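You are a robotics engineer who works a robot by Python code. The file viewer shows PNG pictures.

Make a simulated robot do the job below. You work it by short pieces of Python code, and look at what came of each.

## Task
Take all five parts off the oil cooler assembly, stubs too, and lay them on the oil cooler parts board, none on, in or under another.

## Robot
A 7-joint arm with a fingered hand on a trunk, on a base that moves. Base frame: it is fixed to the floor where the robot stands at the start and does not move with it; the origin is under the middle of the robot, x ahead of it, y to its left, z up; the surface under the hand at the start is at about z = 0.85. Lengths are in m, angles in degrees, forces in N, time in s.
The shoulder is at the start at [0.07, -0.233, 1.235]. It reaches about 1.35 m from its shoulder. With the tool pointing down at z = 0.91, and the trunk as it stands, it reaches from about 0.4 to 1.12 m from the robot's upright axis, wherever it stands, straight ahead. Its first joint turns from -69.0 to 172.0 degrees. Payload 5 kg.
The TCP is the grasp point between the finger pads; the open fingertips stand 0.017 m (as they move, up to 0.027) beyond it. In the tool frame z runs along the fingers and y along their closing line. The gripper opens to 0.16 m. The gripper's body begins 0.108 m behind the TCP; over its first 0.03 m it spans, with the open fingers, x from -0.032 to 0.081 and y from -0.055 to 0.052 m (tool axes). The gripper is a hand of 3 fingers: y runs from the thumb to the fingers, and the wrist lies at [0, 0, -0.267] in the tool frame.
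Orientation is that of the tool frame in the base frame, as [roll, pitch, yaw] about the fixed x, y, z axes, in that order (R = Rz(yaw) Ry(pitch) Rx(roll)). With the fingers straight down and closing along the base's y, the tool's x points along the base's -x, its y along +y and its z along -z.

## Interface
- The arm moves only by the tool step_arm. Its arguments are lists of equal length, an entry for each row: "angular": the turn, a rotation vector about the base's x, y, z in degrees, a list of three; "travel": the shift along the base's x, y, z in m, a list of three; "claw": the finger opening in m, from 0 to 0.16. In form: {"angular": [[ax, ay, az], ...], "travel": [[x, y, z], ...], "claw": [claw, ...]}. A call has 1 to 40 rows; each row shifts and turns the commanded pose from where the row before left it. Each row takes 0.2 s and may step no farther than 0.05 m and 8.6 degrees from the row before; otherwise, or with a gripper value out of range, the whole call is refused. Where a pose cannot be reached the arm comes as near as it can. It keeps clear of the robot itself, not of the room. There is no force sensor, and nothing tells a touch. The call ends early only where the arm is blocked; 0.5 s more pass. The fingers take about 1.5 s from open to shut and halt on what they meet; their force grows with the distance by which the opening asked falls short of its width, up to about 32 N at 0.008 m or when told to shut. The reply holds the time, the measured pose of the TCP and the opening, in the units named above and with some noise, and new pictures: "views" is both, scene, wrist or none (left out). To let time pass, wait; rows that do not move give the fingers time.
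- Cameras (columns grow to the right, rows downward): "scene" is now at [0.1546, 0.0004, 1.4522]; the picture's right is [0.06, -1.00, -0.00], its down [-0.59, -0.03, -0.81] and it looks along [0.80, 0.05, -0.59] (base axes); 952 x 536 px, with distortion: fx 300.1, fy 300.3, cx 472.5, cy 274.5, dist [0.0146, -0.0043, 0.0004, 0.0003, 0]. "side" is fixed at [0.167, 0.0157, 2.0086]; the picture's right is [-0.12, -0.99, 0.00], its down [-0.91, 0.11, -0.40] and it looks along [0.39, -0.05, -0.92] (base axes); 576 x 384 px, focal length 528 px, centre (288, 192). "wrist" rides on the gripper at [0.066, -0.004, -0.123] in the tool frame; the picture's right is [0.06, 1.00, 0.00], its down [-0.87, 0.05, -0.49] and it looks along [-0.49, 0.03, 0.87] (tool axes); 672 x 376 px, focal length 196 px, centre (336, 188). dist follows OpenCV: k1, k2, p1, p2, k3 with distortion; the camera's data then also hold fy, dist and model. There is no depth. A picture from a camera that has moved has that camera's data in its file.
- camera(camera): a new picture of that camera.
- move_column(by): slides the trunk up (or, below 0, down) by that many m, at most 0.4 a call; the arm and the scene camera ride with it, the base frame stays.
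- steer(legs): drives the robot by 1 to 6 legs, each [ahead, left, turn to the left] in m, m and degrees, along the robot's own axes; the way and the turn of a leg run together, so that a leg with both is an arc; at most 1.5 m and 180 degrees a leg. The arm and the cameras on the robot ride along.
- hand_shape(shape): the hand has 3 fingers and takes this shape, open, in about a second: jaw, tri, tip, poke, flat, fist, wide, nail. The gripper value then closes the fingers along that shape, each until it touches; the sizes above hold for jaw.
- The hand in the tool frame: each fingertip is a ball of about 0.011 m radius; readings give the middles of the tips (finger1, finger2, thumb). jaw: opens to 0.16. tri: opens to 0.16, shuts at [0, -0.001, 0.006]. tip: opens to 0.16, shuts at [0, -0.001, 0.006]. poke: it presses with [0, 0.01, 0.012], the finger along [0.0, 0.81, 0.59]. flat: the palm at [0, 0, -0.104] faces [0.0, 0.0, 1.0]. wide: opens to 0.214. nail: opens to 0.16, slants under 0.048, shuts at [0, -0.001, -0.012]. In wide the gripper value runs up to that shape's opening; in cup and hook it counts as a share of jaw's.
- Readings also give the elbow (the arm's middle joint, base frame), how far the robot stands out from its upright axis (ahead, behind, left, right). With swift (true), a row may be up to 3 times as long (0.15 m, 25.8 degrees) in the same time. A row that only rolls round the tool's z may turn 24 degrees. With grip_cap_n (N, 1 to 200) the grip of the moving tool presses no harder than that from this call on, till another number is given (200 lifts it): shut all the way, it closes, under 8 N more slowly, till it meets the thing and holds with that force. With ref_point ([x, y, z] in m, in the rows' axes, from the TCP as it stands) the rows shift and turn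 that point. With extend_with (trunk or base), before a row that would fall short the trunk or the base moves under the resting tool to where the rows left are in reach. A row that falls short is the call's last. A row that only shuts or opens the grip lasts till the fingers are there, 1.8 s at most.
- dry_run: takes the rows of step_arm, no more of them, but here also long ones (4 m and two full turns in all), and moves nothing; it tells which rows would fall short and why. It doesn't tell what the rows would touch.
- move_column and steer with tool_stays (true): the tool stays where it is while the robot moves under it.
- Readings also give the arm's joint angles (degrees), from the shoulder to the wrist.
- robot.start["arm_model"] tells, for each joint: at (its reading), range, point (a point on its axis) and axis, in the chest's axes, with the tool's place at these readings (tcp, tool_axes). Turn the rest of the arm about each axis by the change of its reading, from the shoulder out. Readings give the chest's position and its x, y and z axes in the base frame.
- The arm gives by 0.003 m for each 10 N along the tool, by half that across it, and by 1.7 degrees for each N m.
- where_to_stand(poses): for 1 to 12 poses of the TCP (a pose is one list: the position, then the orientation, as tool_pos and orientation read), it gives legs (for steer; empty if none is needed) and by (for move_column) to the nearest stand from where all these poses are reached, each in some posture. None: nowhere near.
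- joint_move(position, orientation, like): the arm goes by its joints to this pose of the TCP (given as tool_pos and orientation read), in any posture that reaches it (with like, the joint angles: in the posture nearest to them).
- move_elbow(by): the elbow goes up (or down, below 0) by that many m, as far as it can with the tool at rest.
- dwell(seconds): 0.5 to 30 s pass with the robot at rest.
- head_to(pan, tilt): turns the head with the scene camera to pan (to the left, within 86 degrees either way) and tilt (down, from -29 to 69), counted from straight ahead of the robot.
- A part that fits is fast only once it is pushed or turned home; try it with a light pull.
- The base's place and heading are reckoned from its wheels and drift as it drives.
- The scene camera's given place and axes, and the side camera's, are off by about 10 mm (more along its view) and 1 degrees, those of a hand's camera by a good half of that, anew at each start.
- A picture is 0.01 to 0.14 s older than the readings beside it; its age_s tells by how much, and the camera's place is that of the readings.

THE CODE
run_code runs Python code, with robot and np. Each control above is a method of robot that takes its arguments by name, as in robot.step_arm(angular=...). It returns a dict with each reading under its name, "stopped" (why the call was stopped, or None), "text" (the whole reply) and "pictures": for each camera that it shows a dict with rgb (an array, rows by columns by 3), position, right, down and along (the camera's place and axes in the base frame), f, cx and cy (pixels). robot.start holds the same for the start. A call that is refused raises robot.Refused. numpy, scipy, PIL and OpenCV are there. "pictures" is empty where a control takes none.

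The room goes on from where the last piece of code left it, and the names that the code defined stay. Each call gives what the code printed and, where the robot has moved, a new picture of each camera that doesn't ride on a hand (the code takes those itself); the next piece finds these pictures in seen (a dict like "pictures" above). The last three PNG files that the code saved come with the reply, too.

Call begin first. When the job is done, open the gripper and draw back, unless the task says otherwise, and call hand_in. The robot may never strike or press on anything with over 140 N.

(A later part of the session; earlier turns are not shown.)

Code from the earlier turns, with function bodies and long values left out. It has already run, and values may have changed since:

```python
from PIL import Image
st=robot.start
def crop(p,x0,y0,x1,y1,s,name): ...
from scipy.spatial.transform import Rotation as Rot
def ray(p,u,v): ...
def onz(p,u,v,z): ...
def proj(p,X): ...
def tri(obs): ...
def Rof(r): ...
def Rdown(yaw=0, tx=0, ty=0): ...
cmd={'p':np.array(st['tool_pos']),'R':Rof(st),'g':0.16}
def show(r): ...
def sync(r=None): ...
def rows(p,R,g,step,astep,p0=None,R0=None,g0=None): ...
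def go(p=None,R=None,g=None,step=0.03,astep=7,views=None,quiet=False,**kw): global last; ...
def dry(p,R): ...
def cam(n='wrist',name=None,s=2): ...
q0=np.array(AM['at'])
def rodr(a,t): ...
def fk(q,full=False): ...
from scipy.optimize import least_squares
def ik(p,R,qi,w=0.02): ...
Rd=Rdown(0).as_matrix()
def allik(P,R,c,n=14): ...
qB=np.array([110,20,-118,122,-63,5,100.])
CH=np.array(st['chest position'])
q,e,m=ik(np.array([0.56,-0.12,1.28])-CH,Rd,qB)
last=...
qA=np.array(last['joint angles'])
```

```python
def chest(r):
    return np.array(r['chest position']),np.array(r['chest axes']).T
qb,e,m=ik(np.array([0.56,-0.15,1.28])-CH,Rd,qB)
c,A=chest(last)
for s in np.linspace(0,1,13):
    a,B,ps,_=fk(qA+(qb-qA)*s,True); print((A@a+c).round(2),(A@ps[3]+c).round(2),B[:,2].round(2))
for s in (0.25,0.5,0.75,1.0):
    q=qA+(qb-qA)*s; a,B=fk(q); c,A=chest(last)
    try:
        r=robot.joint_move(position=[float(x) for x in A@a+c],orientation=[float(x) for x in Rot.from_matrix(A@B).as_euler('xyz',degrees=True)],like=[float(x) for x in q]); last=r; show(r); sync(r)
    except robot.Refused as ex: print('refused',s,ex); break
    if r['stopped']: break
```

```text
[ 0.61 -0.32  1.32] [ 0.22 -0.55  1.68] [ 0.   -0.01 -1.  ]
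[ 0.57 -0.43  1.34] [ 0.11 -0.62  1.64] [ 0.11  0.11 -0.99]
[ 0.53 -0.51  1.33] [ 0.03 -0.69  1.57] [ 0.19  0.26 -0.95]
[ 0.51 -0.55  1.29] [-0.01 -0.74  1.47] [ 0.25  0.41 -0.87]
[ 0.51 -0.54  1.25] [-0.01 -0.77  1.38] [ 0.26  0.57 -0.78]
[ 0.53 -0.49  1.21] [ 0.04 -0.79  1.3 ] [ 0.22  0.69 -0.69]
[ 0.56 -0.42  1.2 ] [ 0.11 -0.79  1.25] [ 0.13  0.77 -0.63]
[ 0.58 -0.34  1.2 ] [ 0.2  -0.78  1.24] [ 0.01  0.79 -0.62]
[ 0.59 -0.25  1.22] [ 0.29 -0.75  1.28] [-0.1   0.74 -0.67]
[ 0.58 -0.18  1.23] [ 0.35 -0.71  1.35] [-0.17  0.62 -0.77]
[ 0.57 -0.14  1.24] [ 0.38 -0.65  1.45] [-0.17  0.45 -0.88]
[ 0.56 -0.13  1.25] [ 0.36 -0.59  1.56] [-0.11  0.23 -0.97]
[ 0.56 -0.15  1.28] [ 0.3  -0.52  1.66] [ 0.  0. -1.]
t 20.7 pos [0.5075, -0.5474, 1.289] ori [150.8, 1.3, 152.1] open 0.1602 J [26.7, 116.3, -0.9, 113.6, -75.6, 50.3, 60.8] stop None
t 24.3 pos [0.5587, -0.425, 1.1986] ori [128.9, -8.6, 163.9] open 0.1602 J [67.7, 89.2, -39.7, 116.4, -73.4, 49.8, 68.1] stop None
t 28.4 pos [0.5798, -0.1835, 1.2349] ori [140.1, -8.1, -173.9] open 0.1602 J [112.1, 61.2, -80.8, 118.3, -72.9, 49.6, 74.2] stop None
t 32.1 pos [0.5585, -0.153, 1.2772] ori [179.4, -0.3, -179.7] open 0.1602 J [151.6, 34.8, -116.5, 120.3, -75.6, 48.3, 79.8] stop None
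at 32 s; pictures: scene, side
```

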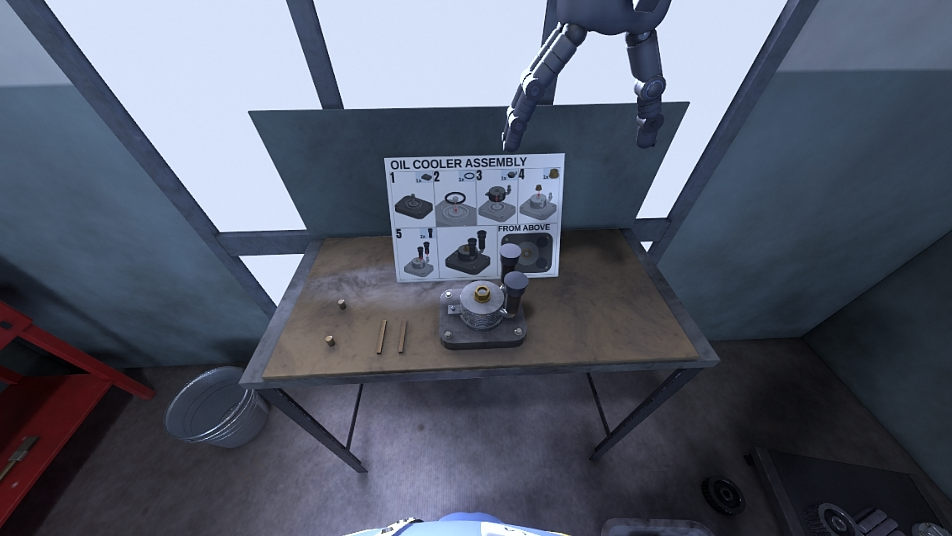

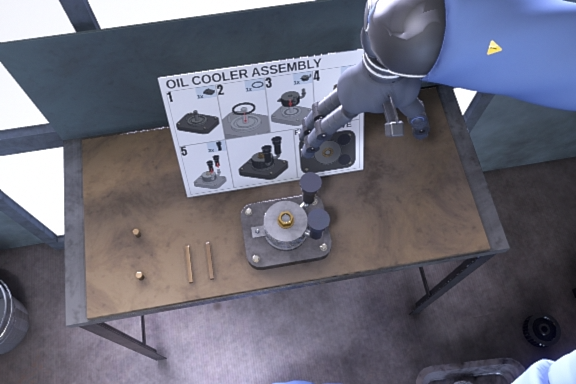

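```python
W={}
def snap(key,name=None,s=2):
    global last
    r=robot.camera(camera='wrist'); p=r['pictures']['wrist']; W[key]=p
    p['tool_pos']=r.get('tool_pos'); p['orientation']=r.get('orientation')
    if name:
        im=Image.fromarray(p['rgb']); im.resize((int(im.width*s),int(im.height*s)),Image.LANCZOS).save(name)
    return p
go([0.54,-0.14,1.12],Rdown(0)); p=snap('a','a.png'); print({k:v for k,v in p.items() if k!='rgb'})
go([0.54,-0.03,1.12]); snap('b','b.png')
go([0.52,0.08,1.12]); snap('c','c.png')
```

```text
t 33.7 pos [0.5408, -0.1379, 1.1195] ori [-179.9, 0.0, 179.7] open 0.1602 J [140.8, 35.2, -117.5, 132.1, -66.0, 32.5, 94.1] stop None
{'position': array([ 0.475 , -0.1411,  1.2423]), 'right': array([-0.0573,  0.9983,  0.0002]), 'down': array([0.8693, 0.0498, 0.4919]), 'along': array([ 0.491 ,  0.0283, -0.8707]), 'f': 196.5, 'cx': 336.0, 'cy': 188.0, 'age_s': 0.027, 'tool_pos': None, 'orientation': None}
t 35.5 pos [0.5412, -0.0298, 1.1196] ori [-179.8, -0.1, 179.7] open 0.1602 J [137.4, 24.4, -111.9, 127.9, -62.9, 33.0, 103.3] stop None
t 36.8 pos [0.521, 0.0791, 1.1167] ori [-179.8, 0.0, 179.7] open 0.1602 J [135.1, 13.7, -106.7, 123.4, -60.8, 33.4, 112.2] stop None
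at 37 s; pictures: scene, side, a.png, b.png, c.png
```

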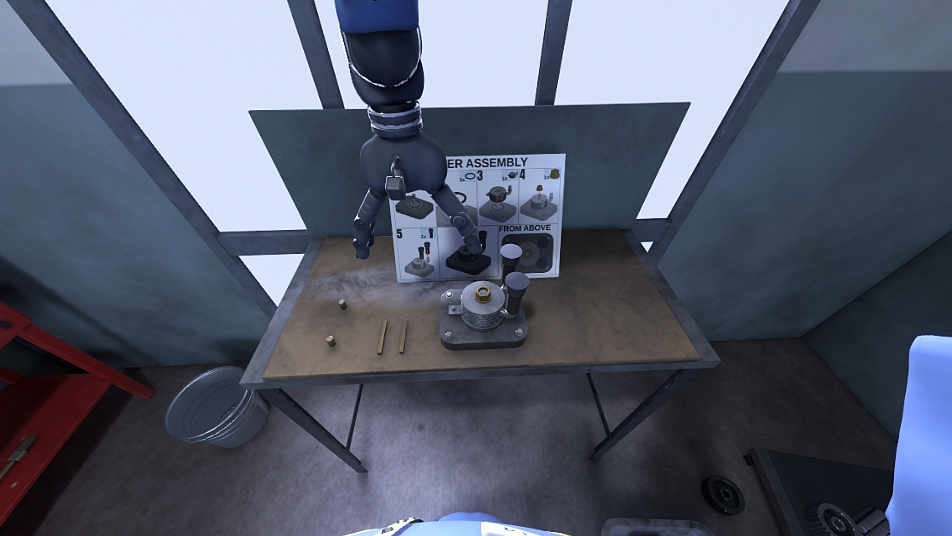

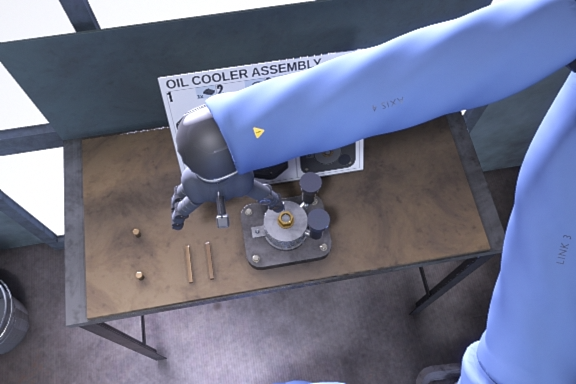

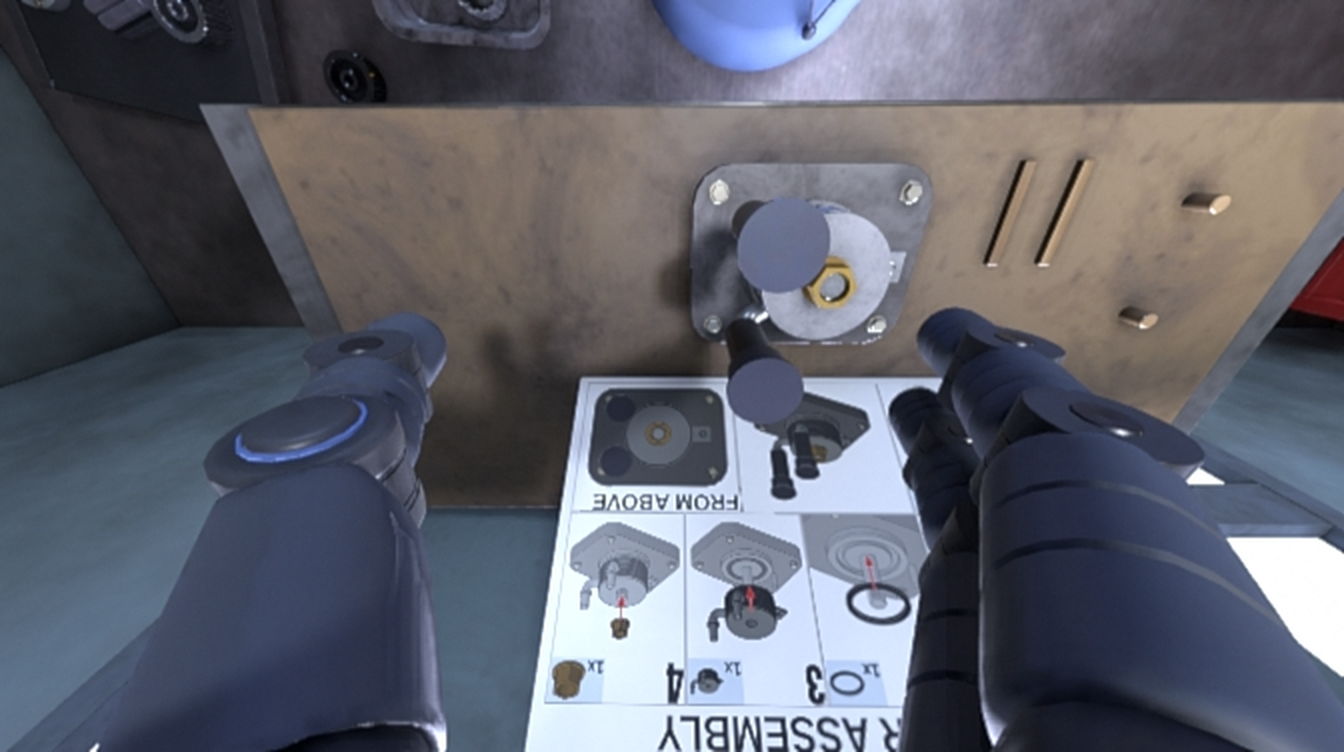

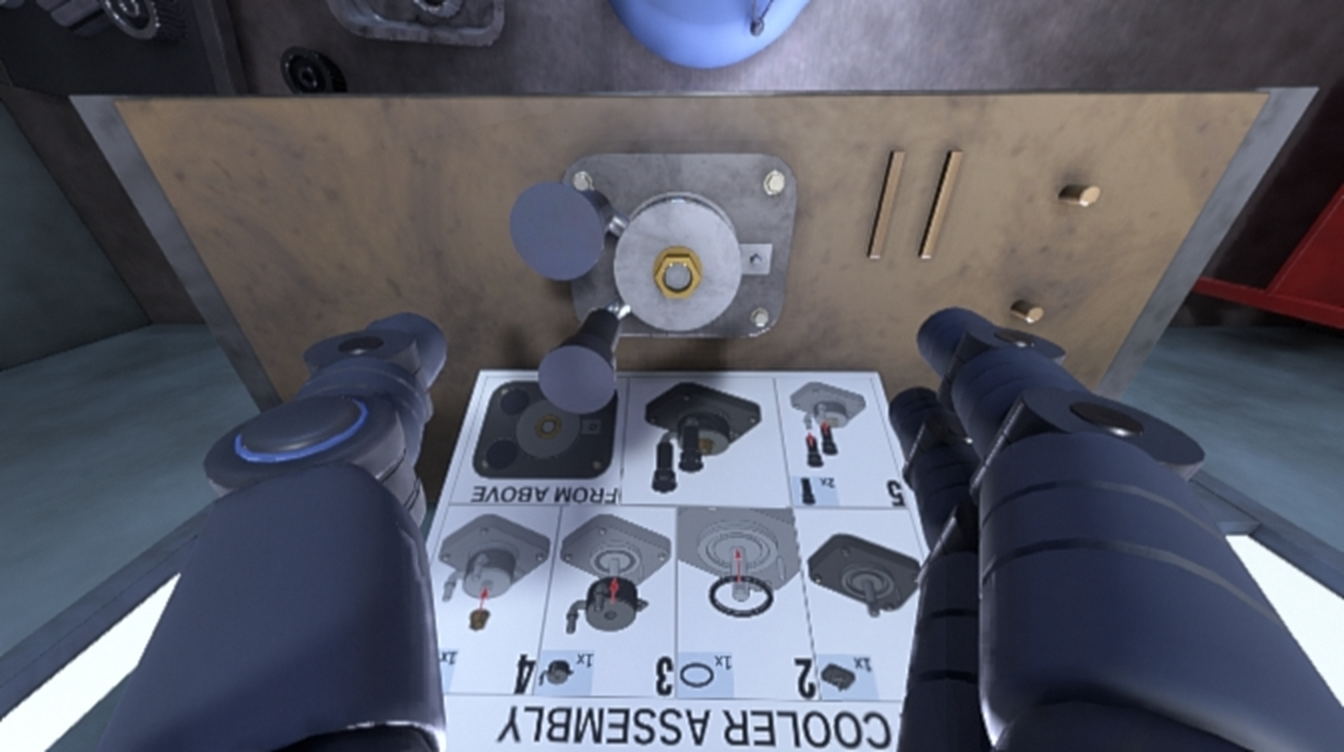

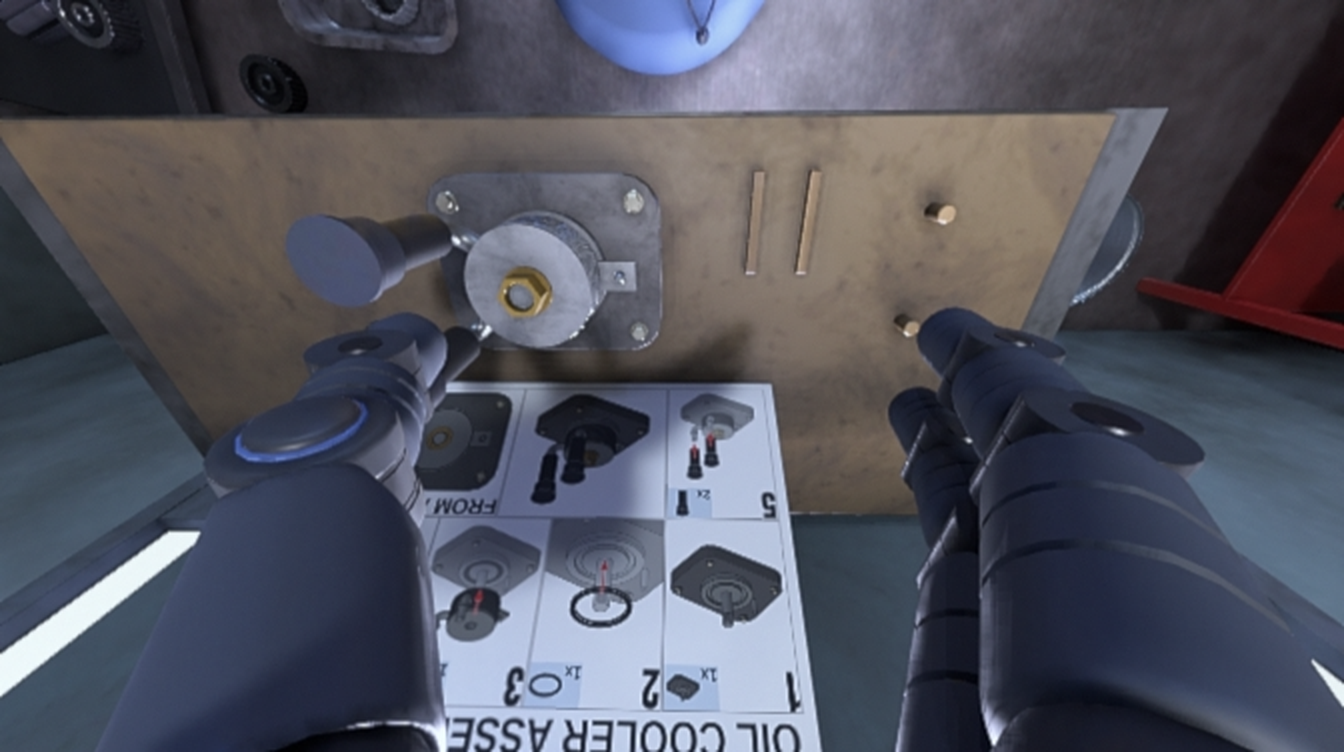

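```python
go([0.52,0.2,1.12]); snap('d')
go([0.54,0.08,1.13],Rdown(60)); snap('e')
go([0.54,0.0,1.13],Rdown(90)); snap('f','a.png')
go([0.54,-0.03,1.13],Rdown(135)); snap('g')
go([0.52,-0.03,1.13],Rdown(180)); snap('h','b.png')
go([0.54,-0.06,1.13],Rdown(235)); snap('i','c.png')
```

```text
t 38.1 pos [0.5191, 0.2001, 1.1204] ori [-179.8, 0.0, 179.7] open 0.1602 J [133.6, 2.0, -103.8, 113.0, -60.7, 35.2, 115.2] stop None
t 40.4 pos [0.5416, 0.0803, 1.13] ori [-179.7, 0.4, -120.4] open 0.1602 J [140.6, 12.4, -113.4, 121.5, -53.7, 35.6, 50.9] stop None
t 41.9 pos [0.5403, 0.0013, 1.1285] ori [-180.0, 0.4, -90.0] open 0.1602 J [144.2, 19.1, -119.2, 126.6, -51.8, 35.2, 16.6] stop None
t 43.7 pos [0.5408, -0.0306, 1.1285] ori [-179.7, 0.5, -45.1] open 0.1602 J [147.0, 20.9, -123.4, 128.3, -49.2, 35.7, -30.2] stop None
t 45.4 pos [0.5205, -0.0288, 1.1284] ori [-179.4, 0.3, -0.1] open 0.1602 J [147.1, 21.7, -121.3, 130.5, -49.9, 35.5, -72.8] stop None
t 47.4 pos [0.5403, -0.0598, 1.128] ori [-179.4, 0.1, 54.9] open 0.1602 J [147.0, 24.0, -123.8, 129.3, -51.9, 35.8, -133.1] stop None
at 47 s; pictures: scene, side, a.png, b.png, c.png
```

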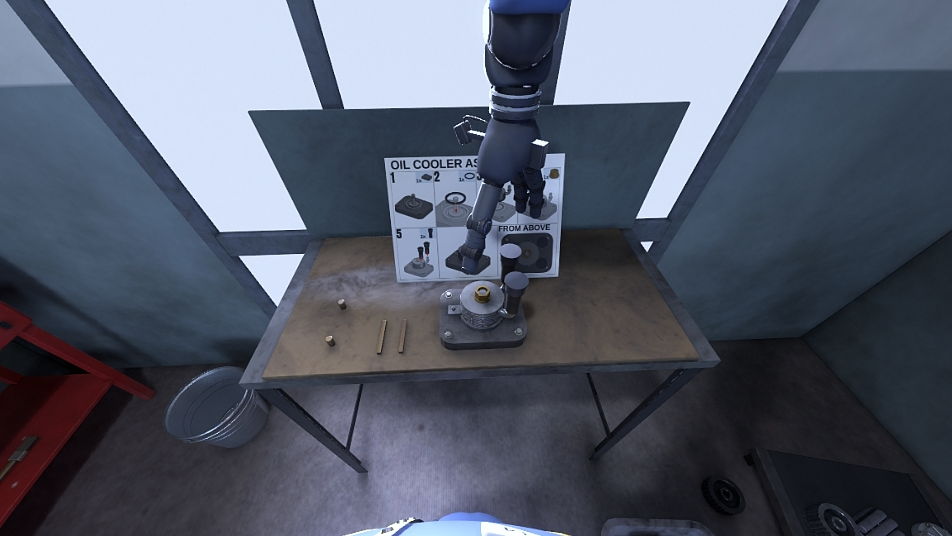

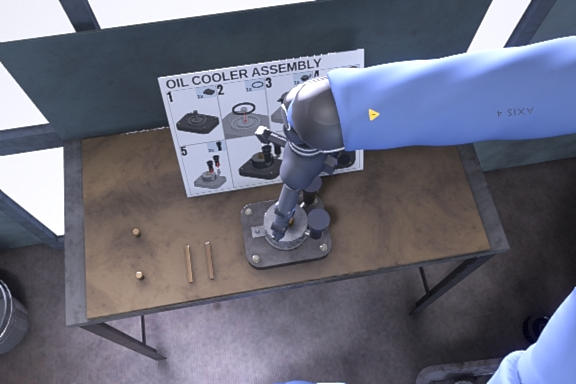

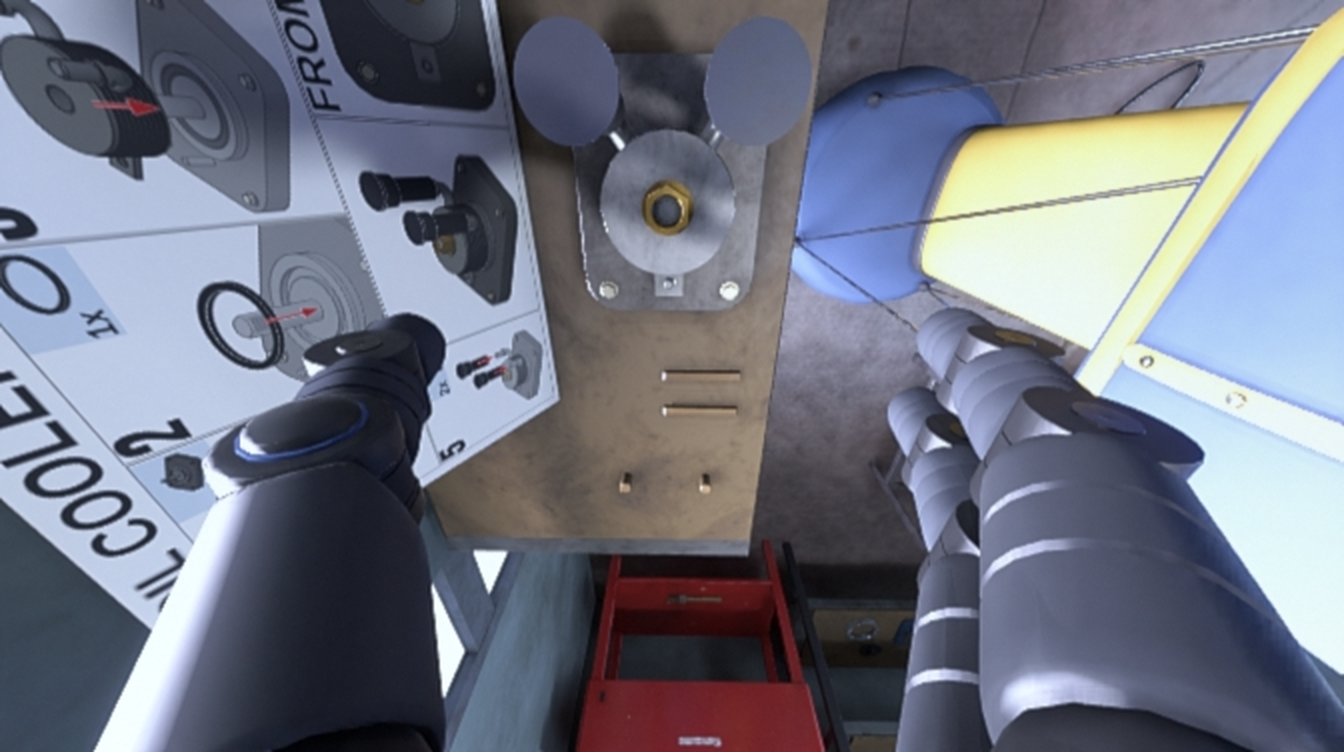

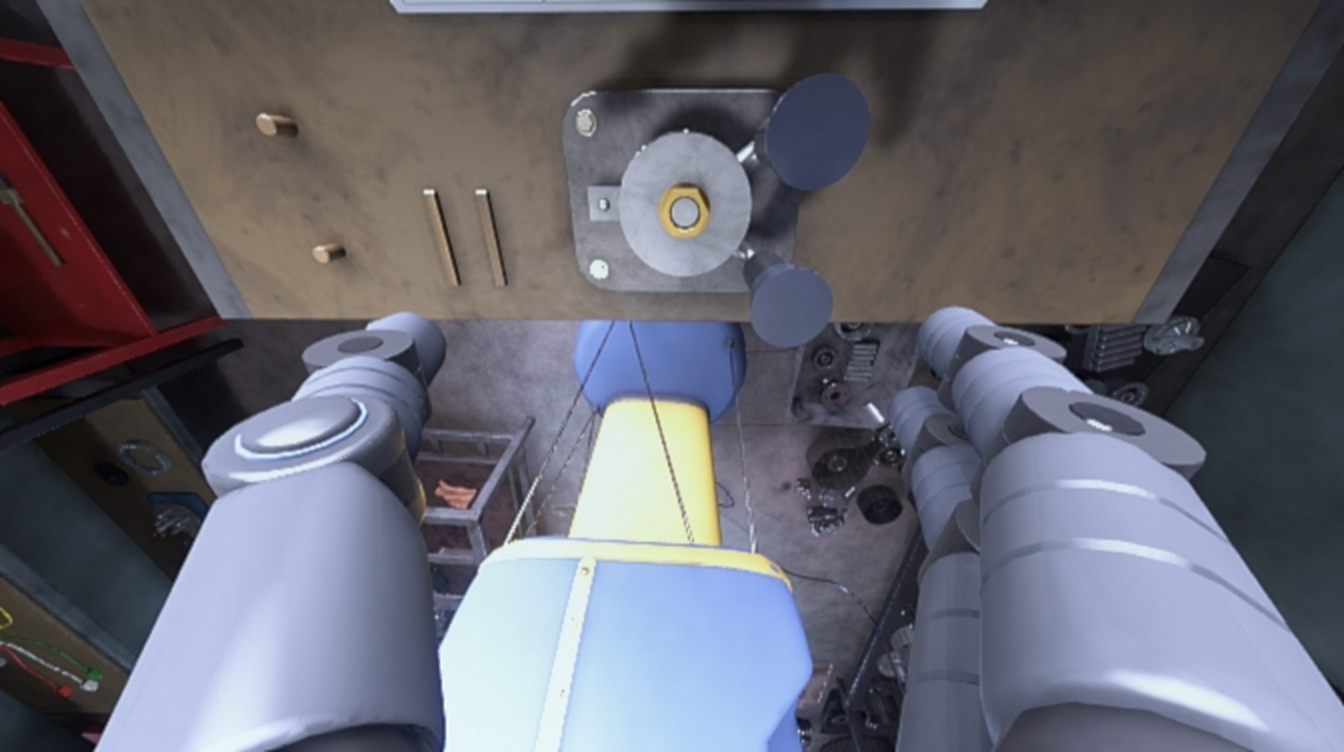

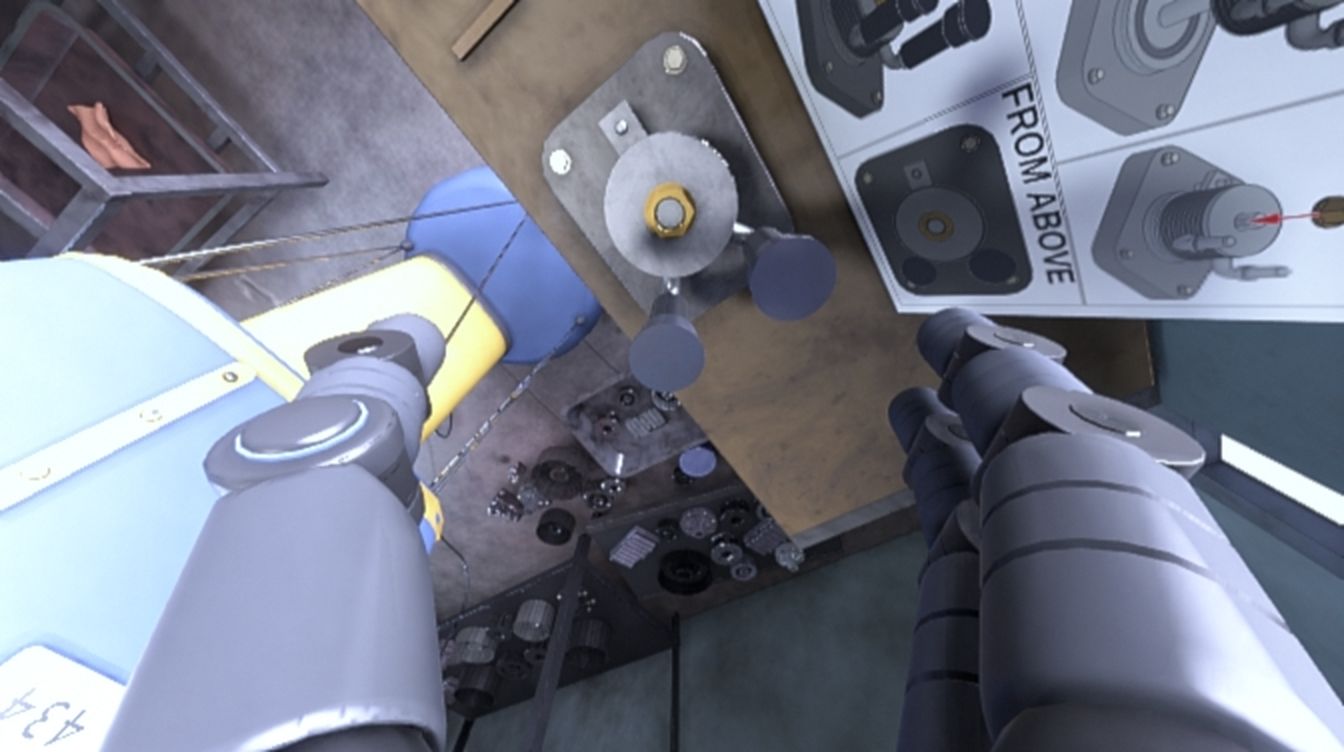

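```python
OB={'a':dict(nut=(834,286),sN=(784,244),sF=(765,390),bNR=(719,191),bNL=(911,192),bFR=(713,324),bFL=(877,325),pN=(1220,204),pF=(1148,320),shR=(580,377),cR=(248,109)),
'b':dict(nut=(678,277),sN=(557,230),sF=(577,379),bNR=(583,181),bNL=(774,182),bFL=(760,317),pN=(1090,195),pF=(1035,314),dw=(756,260),shR=(479,370),shL=(878,373),cR=(114,100),cL=(1268,93)),
'c':dict(nut=(521,298),sN=(334,260),bNR=(446,202),bNL=(633,201),bFL=(640,331),pN=(946,213),pF=(911,328),dw=(620,278),shL=(771,384),cL=(1115,114)),
'f':dict(nut=(666,209),sN=(758,80),sF=(567,81),bNL=(729,290),bFL=(608,290),dw=(669,284),pN=(705,488),pF=(625,488),shL=(559,400),cL=(750,541)),
'h':dict(nut=(685,212),sN=(791,305),sF=(818,131),bNL=(599,269),bFL=(585,122),dw=(603,204),pN=(322,254),pF=(266,124),shL=(398,13),shR=(982,8)),
'i':dict(nut=(669,212),sN=(666,357),sF=(792,277),bNL=(560,161),bFL=(674,60),dw=(621,126),shR=(897,312))}
def corr(p,x):
    M=np.stack([p['right'],p['down'],p['along']],1); U,_,Vt=np.linalg.svd(M); M=U@Vt
    M2=M@Rot.from_rotvec(x[3:6]).as_matrix()
    q=dict(p); q['position']=np.array(p['position'])+M@x[:3]; q['right'],q['down'],q['along']=M2.T
    if len(x)>6: q['f']=p['f']*(1+x[6])
    return q
names=sorted({n for o in OB.values() for n in o if sum(n in oo for oo in OB.values())>1})
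X0=np.array([tri([(W[k],o[n][0]/2,o[n][1]/2) for k,o in OB.items() if n in o])[0] for n in names])
def res(z):
    x=z[:6];X=z[6:].reshape(-1,3);out=[]
    for k,o in OB.items():
        p=corr(W[k],x)
        ns=[n for n in o if n in names]
        out+=list((proj(p,X[[names.index(n) for n in ns]])-np.array([o[n] for n in ns])/2).ravel())
    return np.r_[out,x[:3]/0.005*0.5,x[3:6]/0.01*0.5]
z0=np.r_[np.zeros(6),X0.ravel()]
s=least_squares(res,z0,loss='soft_l1',f_scale=0.7,x_scale=0.001)
print('rms0',res(z0).std(),'rms',s.fun.std(),s.x[:3],np.degrees(s.x[3:6]))
XC=s.x[:6]; PTS=dict(zip(names,s.x[6:].reshape(-1,3)))
for n in names: print(n,PTS[n])
print(np.sqrt(np.diag(np.linalg.inv(s.jac.T@s.jac)))[:6]*0.5)
```

```text
rms0 2.411781865637624 rms 0.4904388491042521 [-0.0007  0.0072  0.0041] [ 1.0781 -0.6227 -0.2149]
bFL [0.6011 0.0486 0.9027]
bNL [0.4918 0.0421 0.9014]
bNR [ 0.5001 -0.1071  0.9011]
cL [0.4117 0.4121 0.8705]
cR [ 0.4637 -0.4806  0.8739]
dw [0.5473 0.0335 0.9217]
nut [ 0.5511 -0.0292  0.9744]
pF [0.5863 0.3011 0.8936]
pN [0.4872 0.2945 0.8947]
sF [ 0.5941 -0.0842  1.0474]
sN [ 0.5141 -0.0889  1.0472]
shL [0.6617 0.1857 0.8802]
shR [ 0.6871 -0.2316  0.8764]
[0.0003 0.0033 0.0058 0.0016 0.0012 0.0015]
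at 47 s; pictures: none, as the robot has not moved
```

```python
go([0.53,-0.03,1.15],Rdown(120),quiet=True)
go([0.53,-0.12,1.15],Rdown(90),quiet=True)
Rt=Rdown(90); Rt=Rot.from_euler('x',35,degrees=True)*Rt
print(Rt.as_matrix())
dry([0.54,-0.2,1.06],Rt)
```

```text
[[-0.     -1.     -0.    ]
 [-0.8192  0.      0.5736]
 [-0.5736  0.     -0.8192]]
every row is in reach
fingertips at the last pose, as now bent (base frame): [[0.45, -0.208, 1.046], [0.45, -0.183, 1.063], [0.632, -0.197, 1.056]]
at 53 s; pictures: scene, side
```

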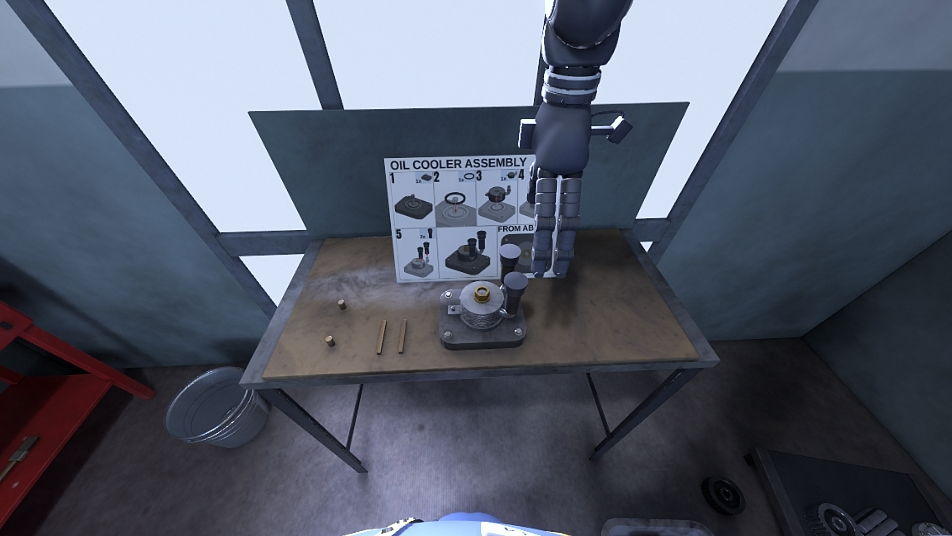

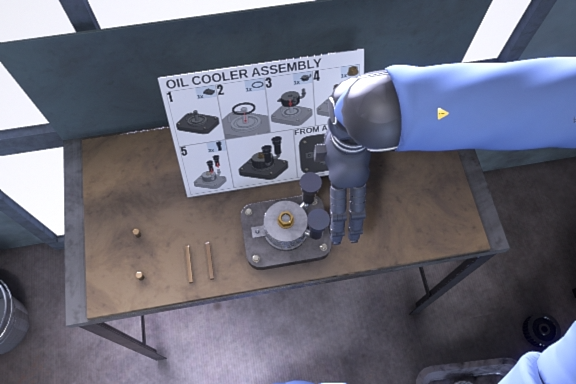

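```python
go([0.54,-0.2,1.12],Rt,quiet=True)
go([0.54,-0.2,1.03],Rt); snap('j','a.png')
Rt2=Rot.from_euler('x',50,degrees=True)*Rdown(90)
go([0.54,-0.19,0.97],Rt2); snap('k','b.png')
```

```text
t 55.2 pos [0.5382, -0.201, 1.0303] ori [-179.9, 35.1, -90.1] open 0.1602 J [129.7, 68.4, -123.3, 135.2, -48.7, 25.1, -14.9] stop None
t 56.2 pos [0.5395, -0.1894, 0.9694] ori [-179.8, 50.2, -90.3] open 0.1602 J [115.3, 75.3, -123.1, 133.2, -35.2, 23.9, -24.4] stop None
at 56 s; pictures: scene, side, a.png, b.png
```

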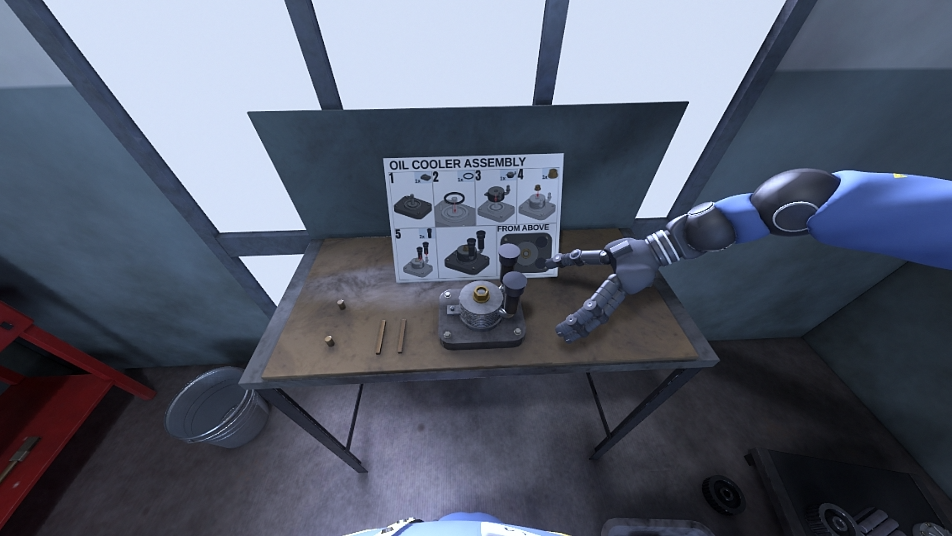

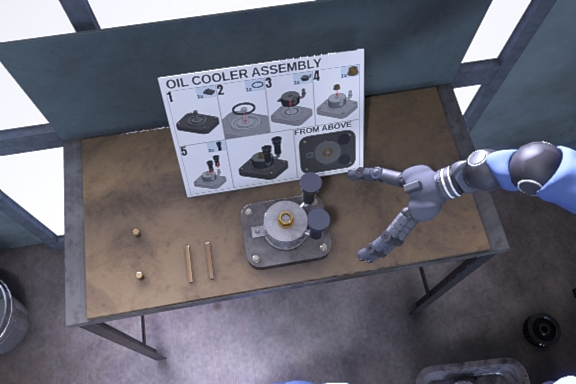

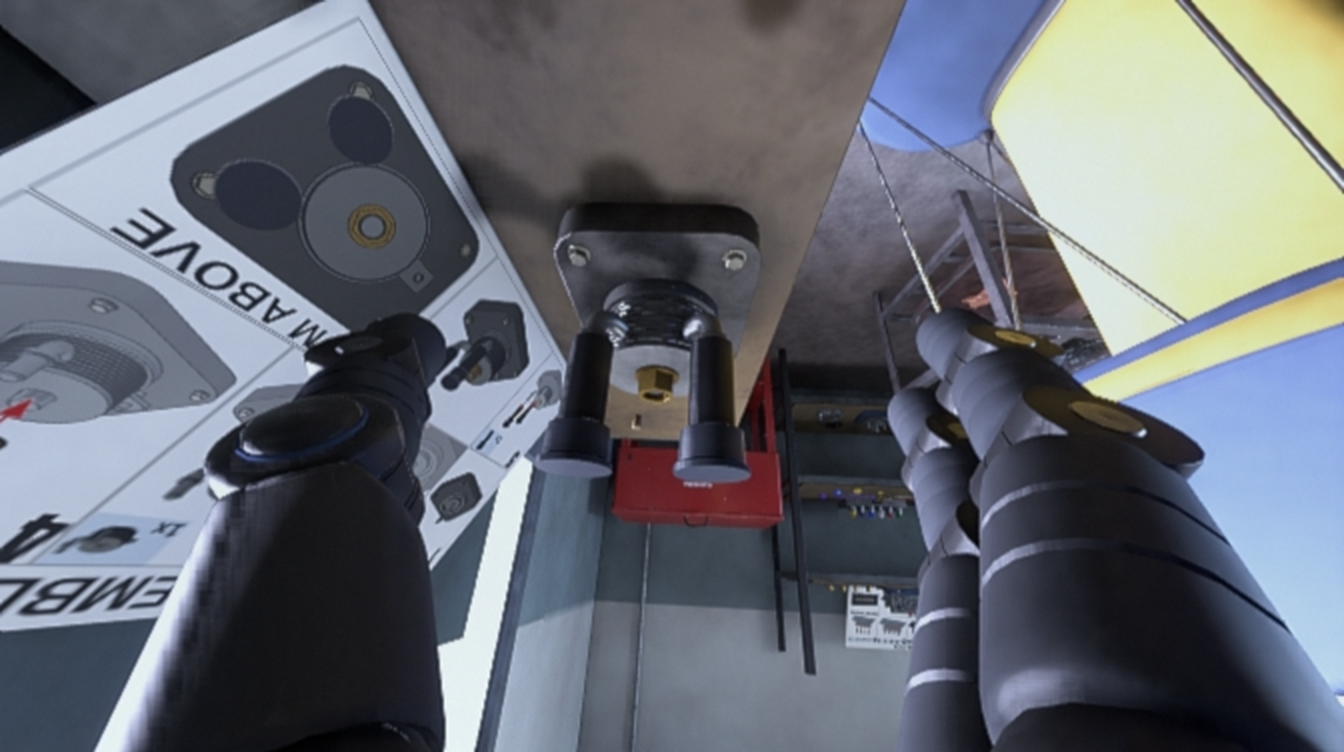

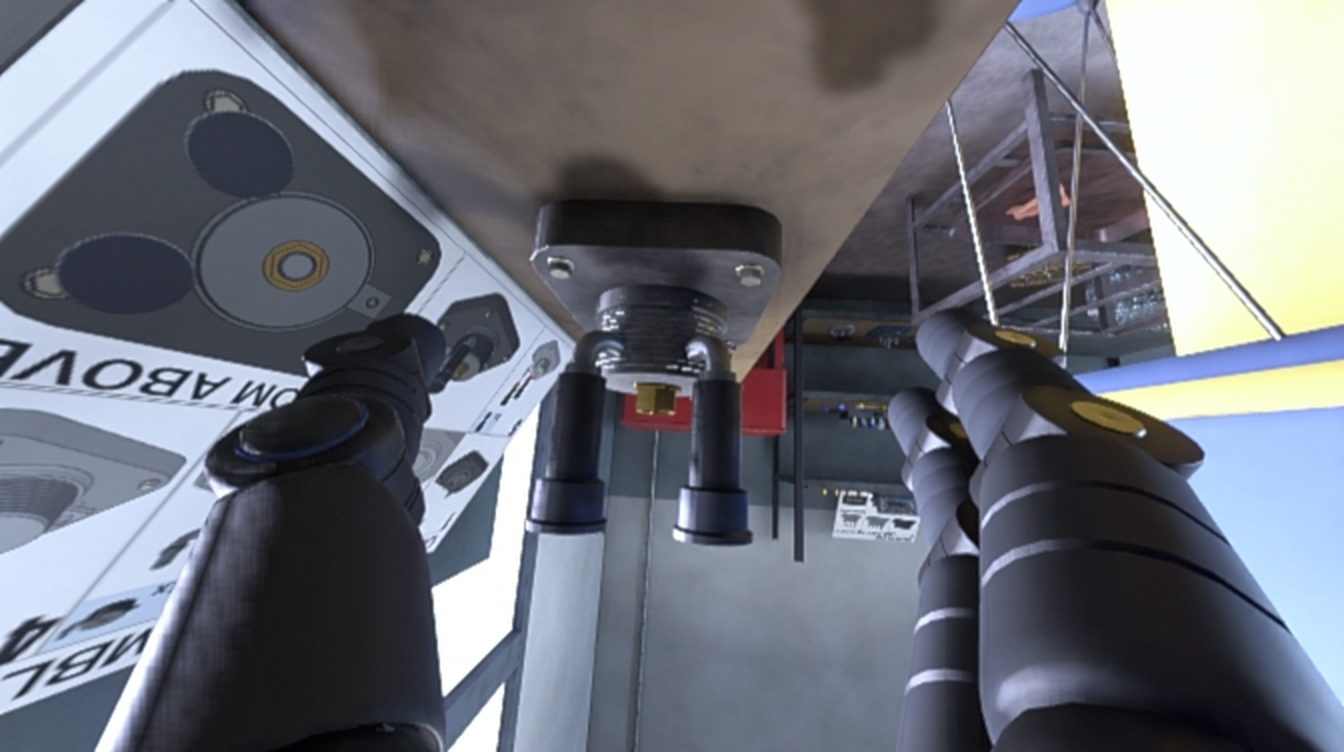

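```python
OB['j']=dict(sF=(573,467),sN=(712,472),nut=(657,397),bFR=(578,259),bNR=(735,262),pF=(637,426))
OB['k']=dict(bFR=(559,270),bNR=(749,276),nut=(655,413))
names=sorted({n for o in OB.values() for n in o if sum(n in oo for oo in OB.values())>1})
X0=np.array([tri([(W[k],o[n][0]/2,o[n][1]/2) for k,o in OB.items() if n in o])[0] for n in names])
z0=np.r_[np.zeros(6),X0.ravel()]
s=least_squares(res,z0,loss='soft_l1',f_scale=0.7,x_scale=0.001)
print('rms0',res(z0).std(),'rms',s.fun.std(),s.x[:3],np.degrees(s.x[3:6]))
XC=s.x[:6]; PTS=dict(zip(names,s.x[6:].reshape(-1,3)))
for n in names: print(n,PTS[n])
print(np.sqrt(np.diag(np.linalg.inv(s.jac.T@s.jac)))[:6]*0.5)
def C(k): return corr(W[k],XC)
def zoom(p,x0,y0,x1,y1,s,name,pts=None,lines=None,gamma=1.0,rot=False):
    from PIL import ImageDraw
    a=(255*(p['rgb']/255.)**gamma).astype(np.uint8)
    im=Image.fromarray(a).crop((x0,y0,x1,y1)); im=im.resize((int(im.width*s),int(im.height*s)),Image.BICUBIC)
    d=ImageDraw.Draw(im)
    if pts is not None:
        for u,v in proj(p,np.array(pts)):
            u=(u-x0)*s;v=(v-y0)*s; d.line([u-5,v,u+5,v],fill=(255,0,0)); d.line([u,v-5,u,v+5],fill=(255,0,0))
    for L in (lines or []):
        uv=(proj(p,np.array(L))-[x0,y0])*s; d.line([tuple(x) for x in uv],fill=(0,255,0))
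    if rot: im=im.rotate(180)
    if name: im.save(name)
    return im
def circ(c,r,n=48): 
    t=np.linspace(0,2*np.pi,n+1); return np.array(c)+np.stack([r*np.cos(t),r*np.sin(t),0*t],1)
zoom(C('k'),250,90,410,285,6,'a.png',pts=list(PTS.values()),gamma=0.7)
# fingertips
def tips(r=None):
    r=r or last; return np.array(r['tool_pos'])+Rof(r).apply(np.array(r['fingertips']))
def sph(p,c,r=0.011):
    d=np.array(c)-p['position'];d/=np.linalg.norm(d);a=np.cross(d,[0.3,0.2,1]);a/=np.linalg.norm(a);b=np.cross(d,a);t=np.linspace(0,2*np.pi,33)
    return np.array(c)+r*(np.outer(np.cos(t),a)+np.outer(np.sin(t),b))
p=C('k'); zoom(p,150,130,530,250,3.5,'b.png',pts=tips(),lines=[sph(p,c) for c in tips()],gamma=0.7)
```

```text
rms0 2.290966034581112 rms 0.48835447554454786 [-0.0005  0.0042  0.0089] [ 1.0283 -0.6402 -0.2314]
bFL [0.6011 0.0485 0.8974]
bFR [ 0.6109 -0.1004  0.8977]
bNL [0.4918 0.0421 0.896 ]
bNR [ 0.5    -0.1067  0.897 ]
cL [0.4117 0.412  0.8648]
cR [ 0.4638 -0.4804  0.8686]
dw [0.5472 0.0335 0.9163]
nut [ 0.5508 -0.0292  0.9705]
pF [0.5865 0.3026 0.8862]
pN [0.4872 0.2945 0.889 ]
sF [ 0.5943 -0.0842  1.0414]
sN [ 0.514  -0.089   1.0412]
shL [0.6616 0.1856 0.875 ]
shR [ 0.6869 -0.2313  0.8713]
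[0.0003 0.0008 0.0015 0.0016 0.0011 0.0013]
at 56 s; pictures: a.png, b.png
```

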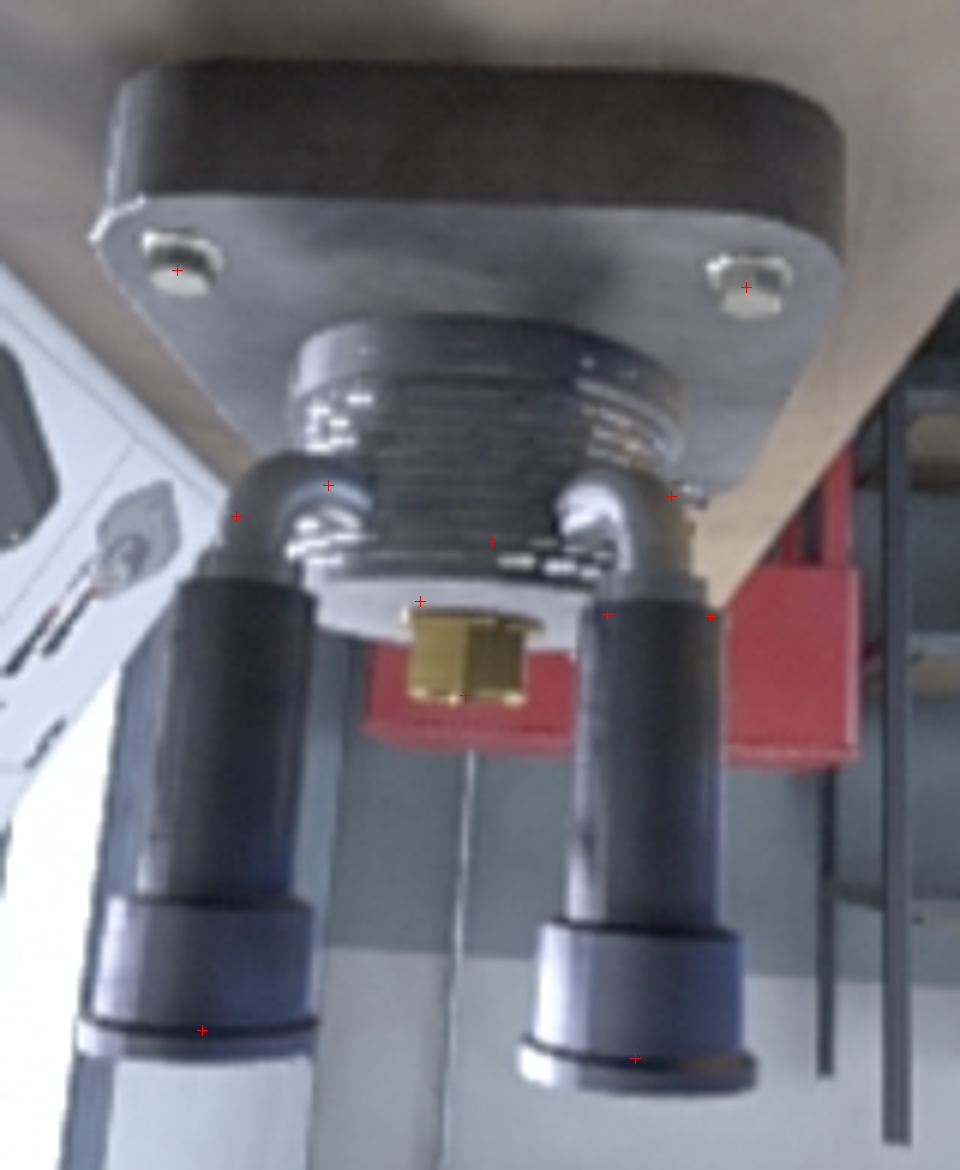

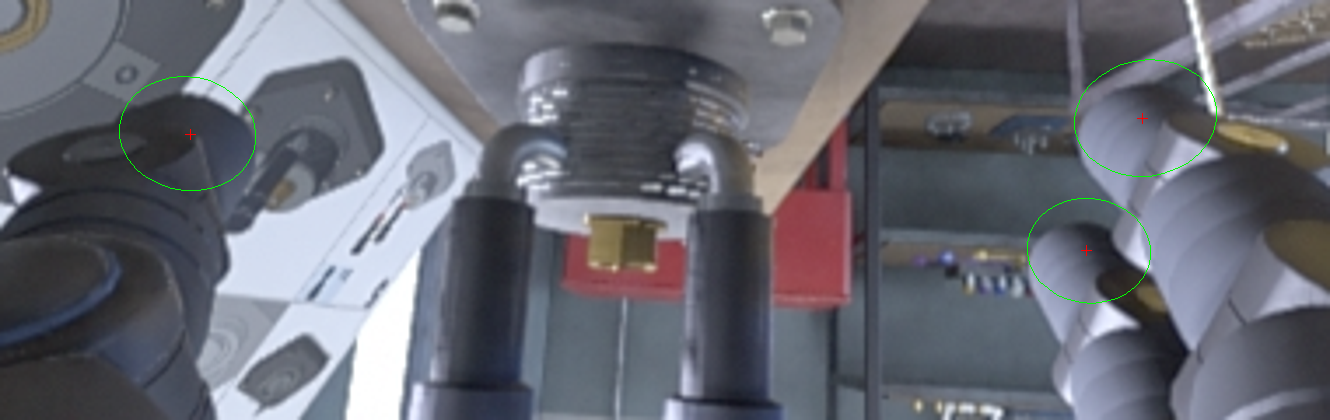

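```python
def onplane(p,u,v,P,n):
    o,d=ray(p,u,v); return o+d*((np.array(P)-o)@n)/(d@n)
p=C('k')
def mz(P,u,v):
    n=np.array(P)-p['position']; n[2]=0; n/=np.linalg.norm(n); return onplane(p,250+u/6,90+v/6,P,n)
for nm,P,a,b in [('hose bottom',PTS['sN'],(585,606),(720,612)),('hose top',PTS['sN'],(568,915),(718,925)),('cap bottom',PTS['sN'],(538,926),(745,938)),('cap top',PTS['sN'],(533,1040),(741,1052)),('flange',PTS['sN'],(517,1065),(755,1077)),('pipe',PTS['sN'],(617,550),(697,555)),('nut hex',PTS['nut'],(409,690),(524,695)),('nut flange',PTS['nut'],(402,615),(543,625)),('boss',PTS['nut'],(292,390),(682,420))]:
    A=mz(P,*a);B=mz(P,*b); print(nm,(A+B)/2,np.linalg.norm(A-B).round(4))
go([0.54,-0.22,1.12],Rt,quiet=True)
go([0.54,-0.25,1.12],Rdown(90),quiet=True)
r=go(g=0.0); r=robot.dwell(seconds=0.5); last=r; print(r['fingertips'])
snap('l'); p=C('l'); zoom(p,236,110,436,310,5,'a.png',pts=tips(),lines=[sph(p,c) for c in tips()],gamma=0.7)
r=go(g=0.06); r=robot.dwell(seconds=0.5); last=r; print(r['fingertips'])
snap('m'); p=C('m'); zoom(p,216,110,456,310,5,'b.png',pts=tips(),lines=[sph(p,c) for c in tips()],gamma=0.7)
```

```text
hose bottom [ 0.5138 -0.0891  0.9576] 0.0264
hose top [ 0.5136 -0.0891  1.0168] 0.0279
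cap bottom [ 0.5139 -0.089   1.0189] 0.0384
cap top [ 0.514  -0.089   1.0391] 0.0379
flange [ 0.5141 -0.089   1.0434] 0.0432
pipe [ 0.5132 -0.0891  0.9461] 0.0158
nut hex [ 0.5507 -0.0292  0.9697] 0.0281
nut flange [ 0.5503 -0.0292  0.9516] 0.0349
boss [ 0.5499 -0.0292  0.8956] 0.1003
t 64.9 pos [0.5397, -0.2476, 1.1207] ori [-179.8, 0.4, -90.1] open 0.0048 J [143.1, 47.4, -120.8, 133.2, -74.4, 31.6, -9.3] stop None
[[0.0151, 0.0065, 0.0053], [-0.0147, 0.0061, 0.0049], [0.0001, -0.0071, 0.0033]]
t 66.5 pos [0.5397, -0.2476, 1.1207] ori [-179.8, 0.4, -90.1] open 0.0594 J [143.1, 47.4, -120.8, 133.2, -74.4, 31.6, -9.3] stop None
[[0.0148, 0.0408, 0.0064], [-0.0147, 0.0398, 0.006], [0.0003, -0.0425, 0.0049]]
at 67 s; pictures: scene, side, a.png, b.png
```

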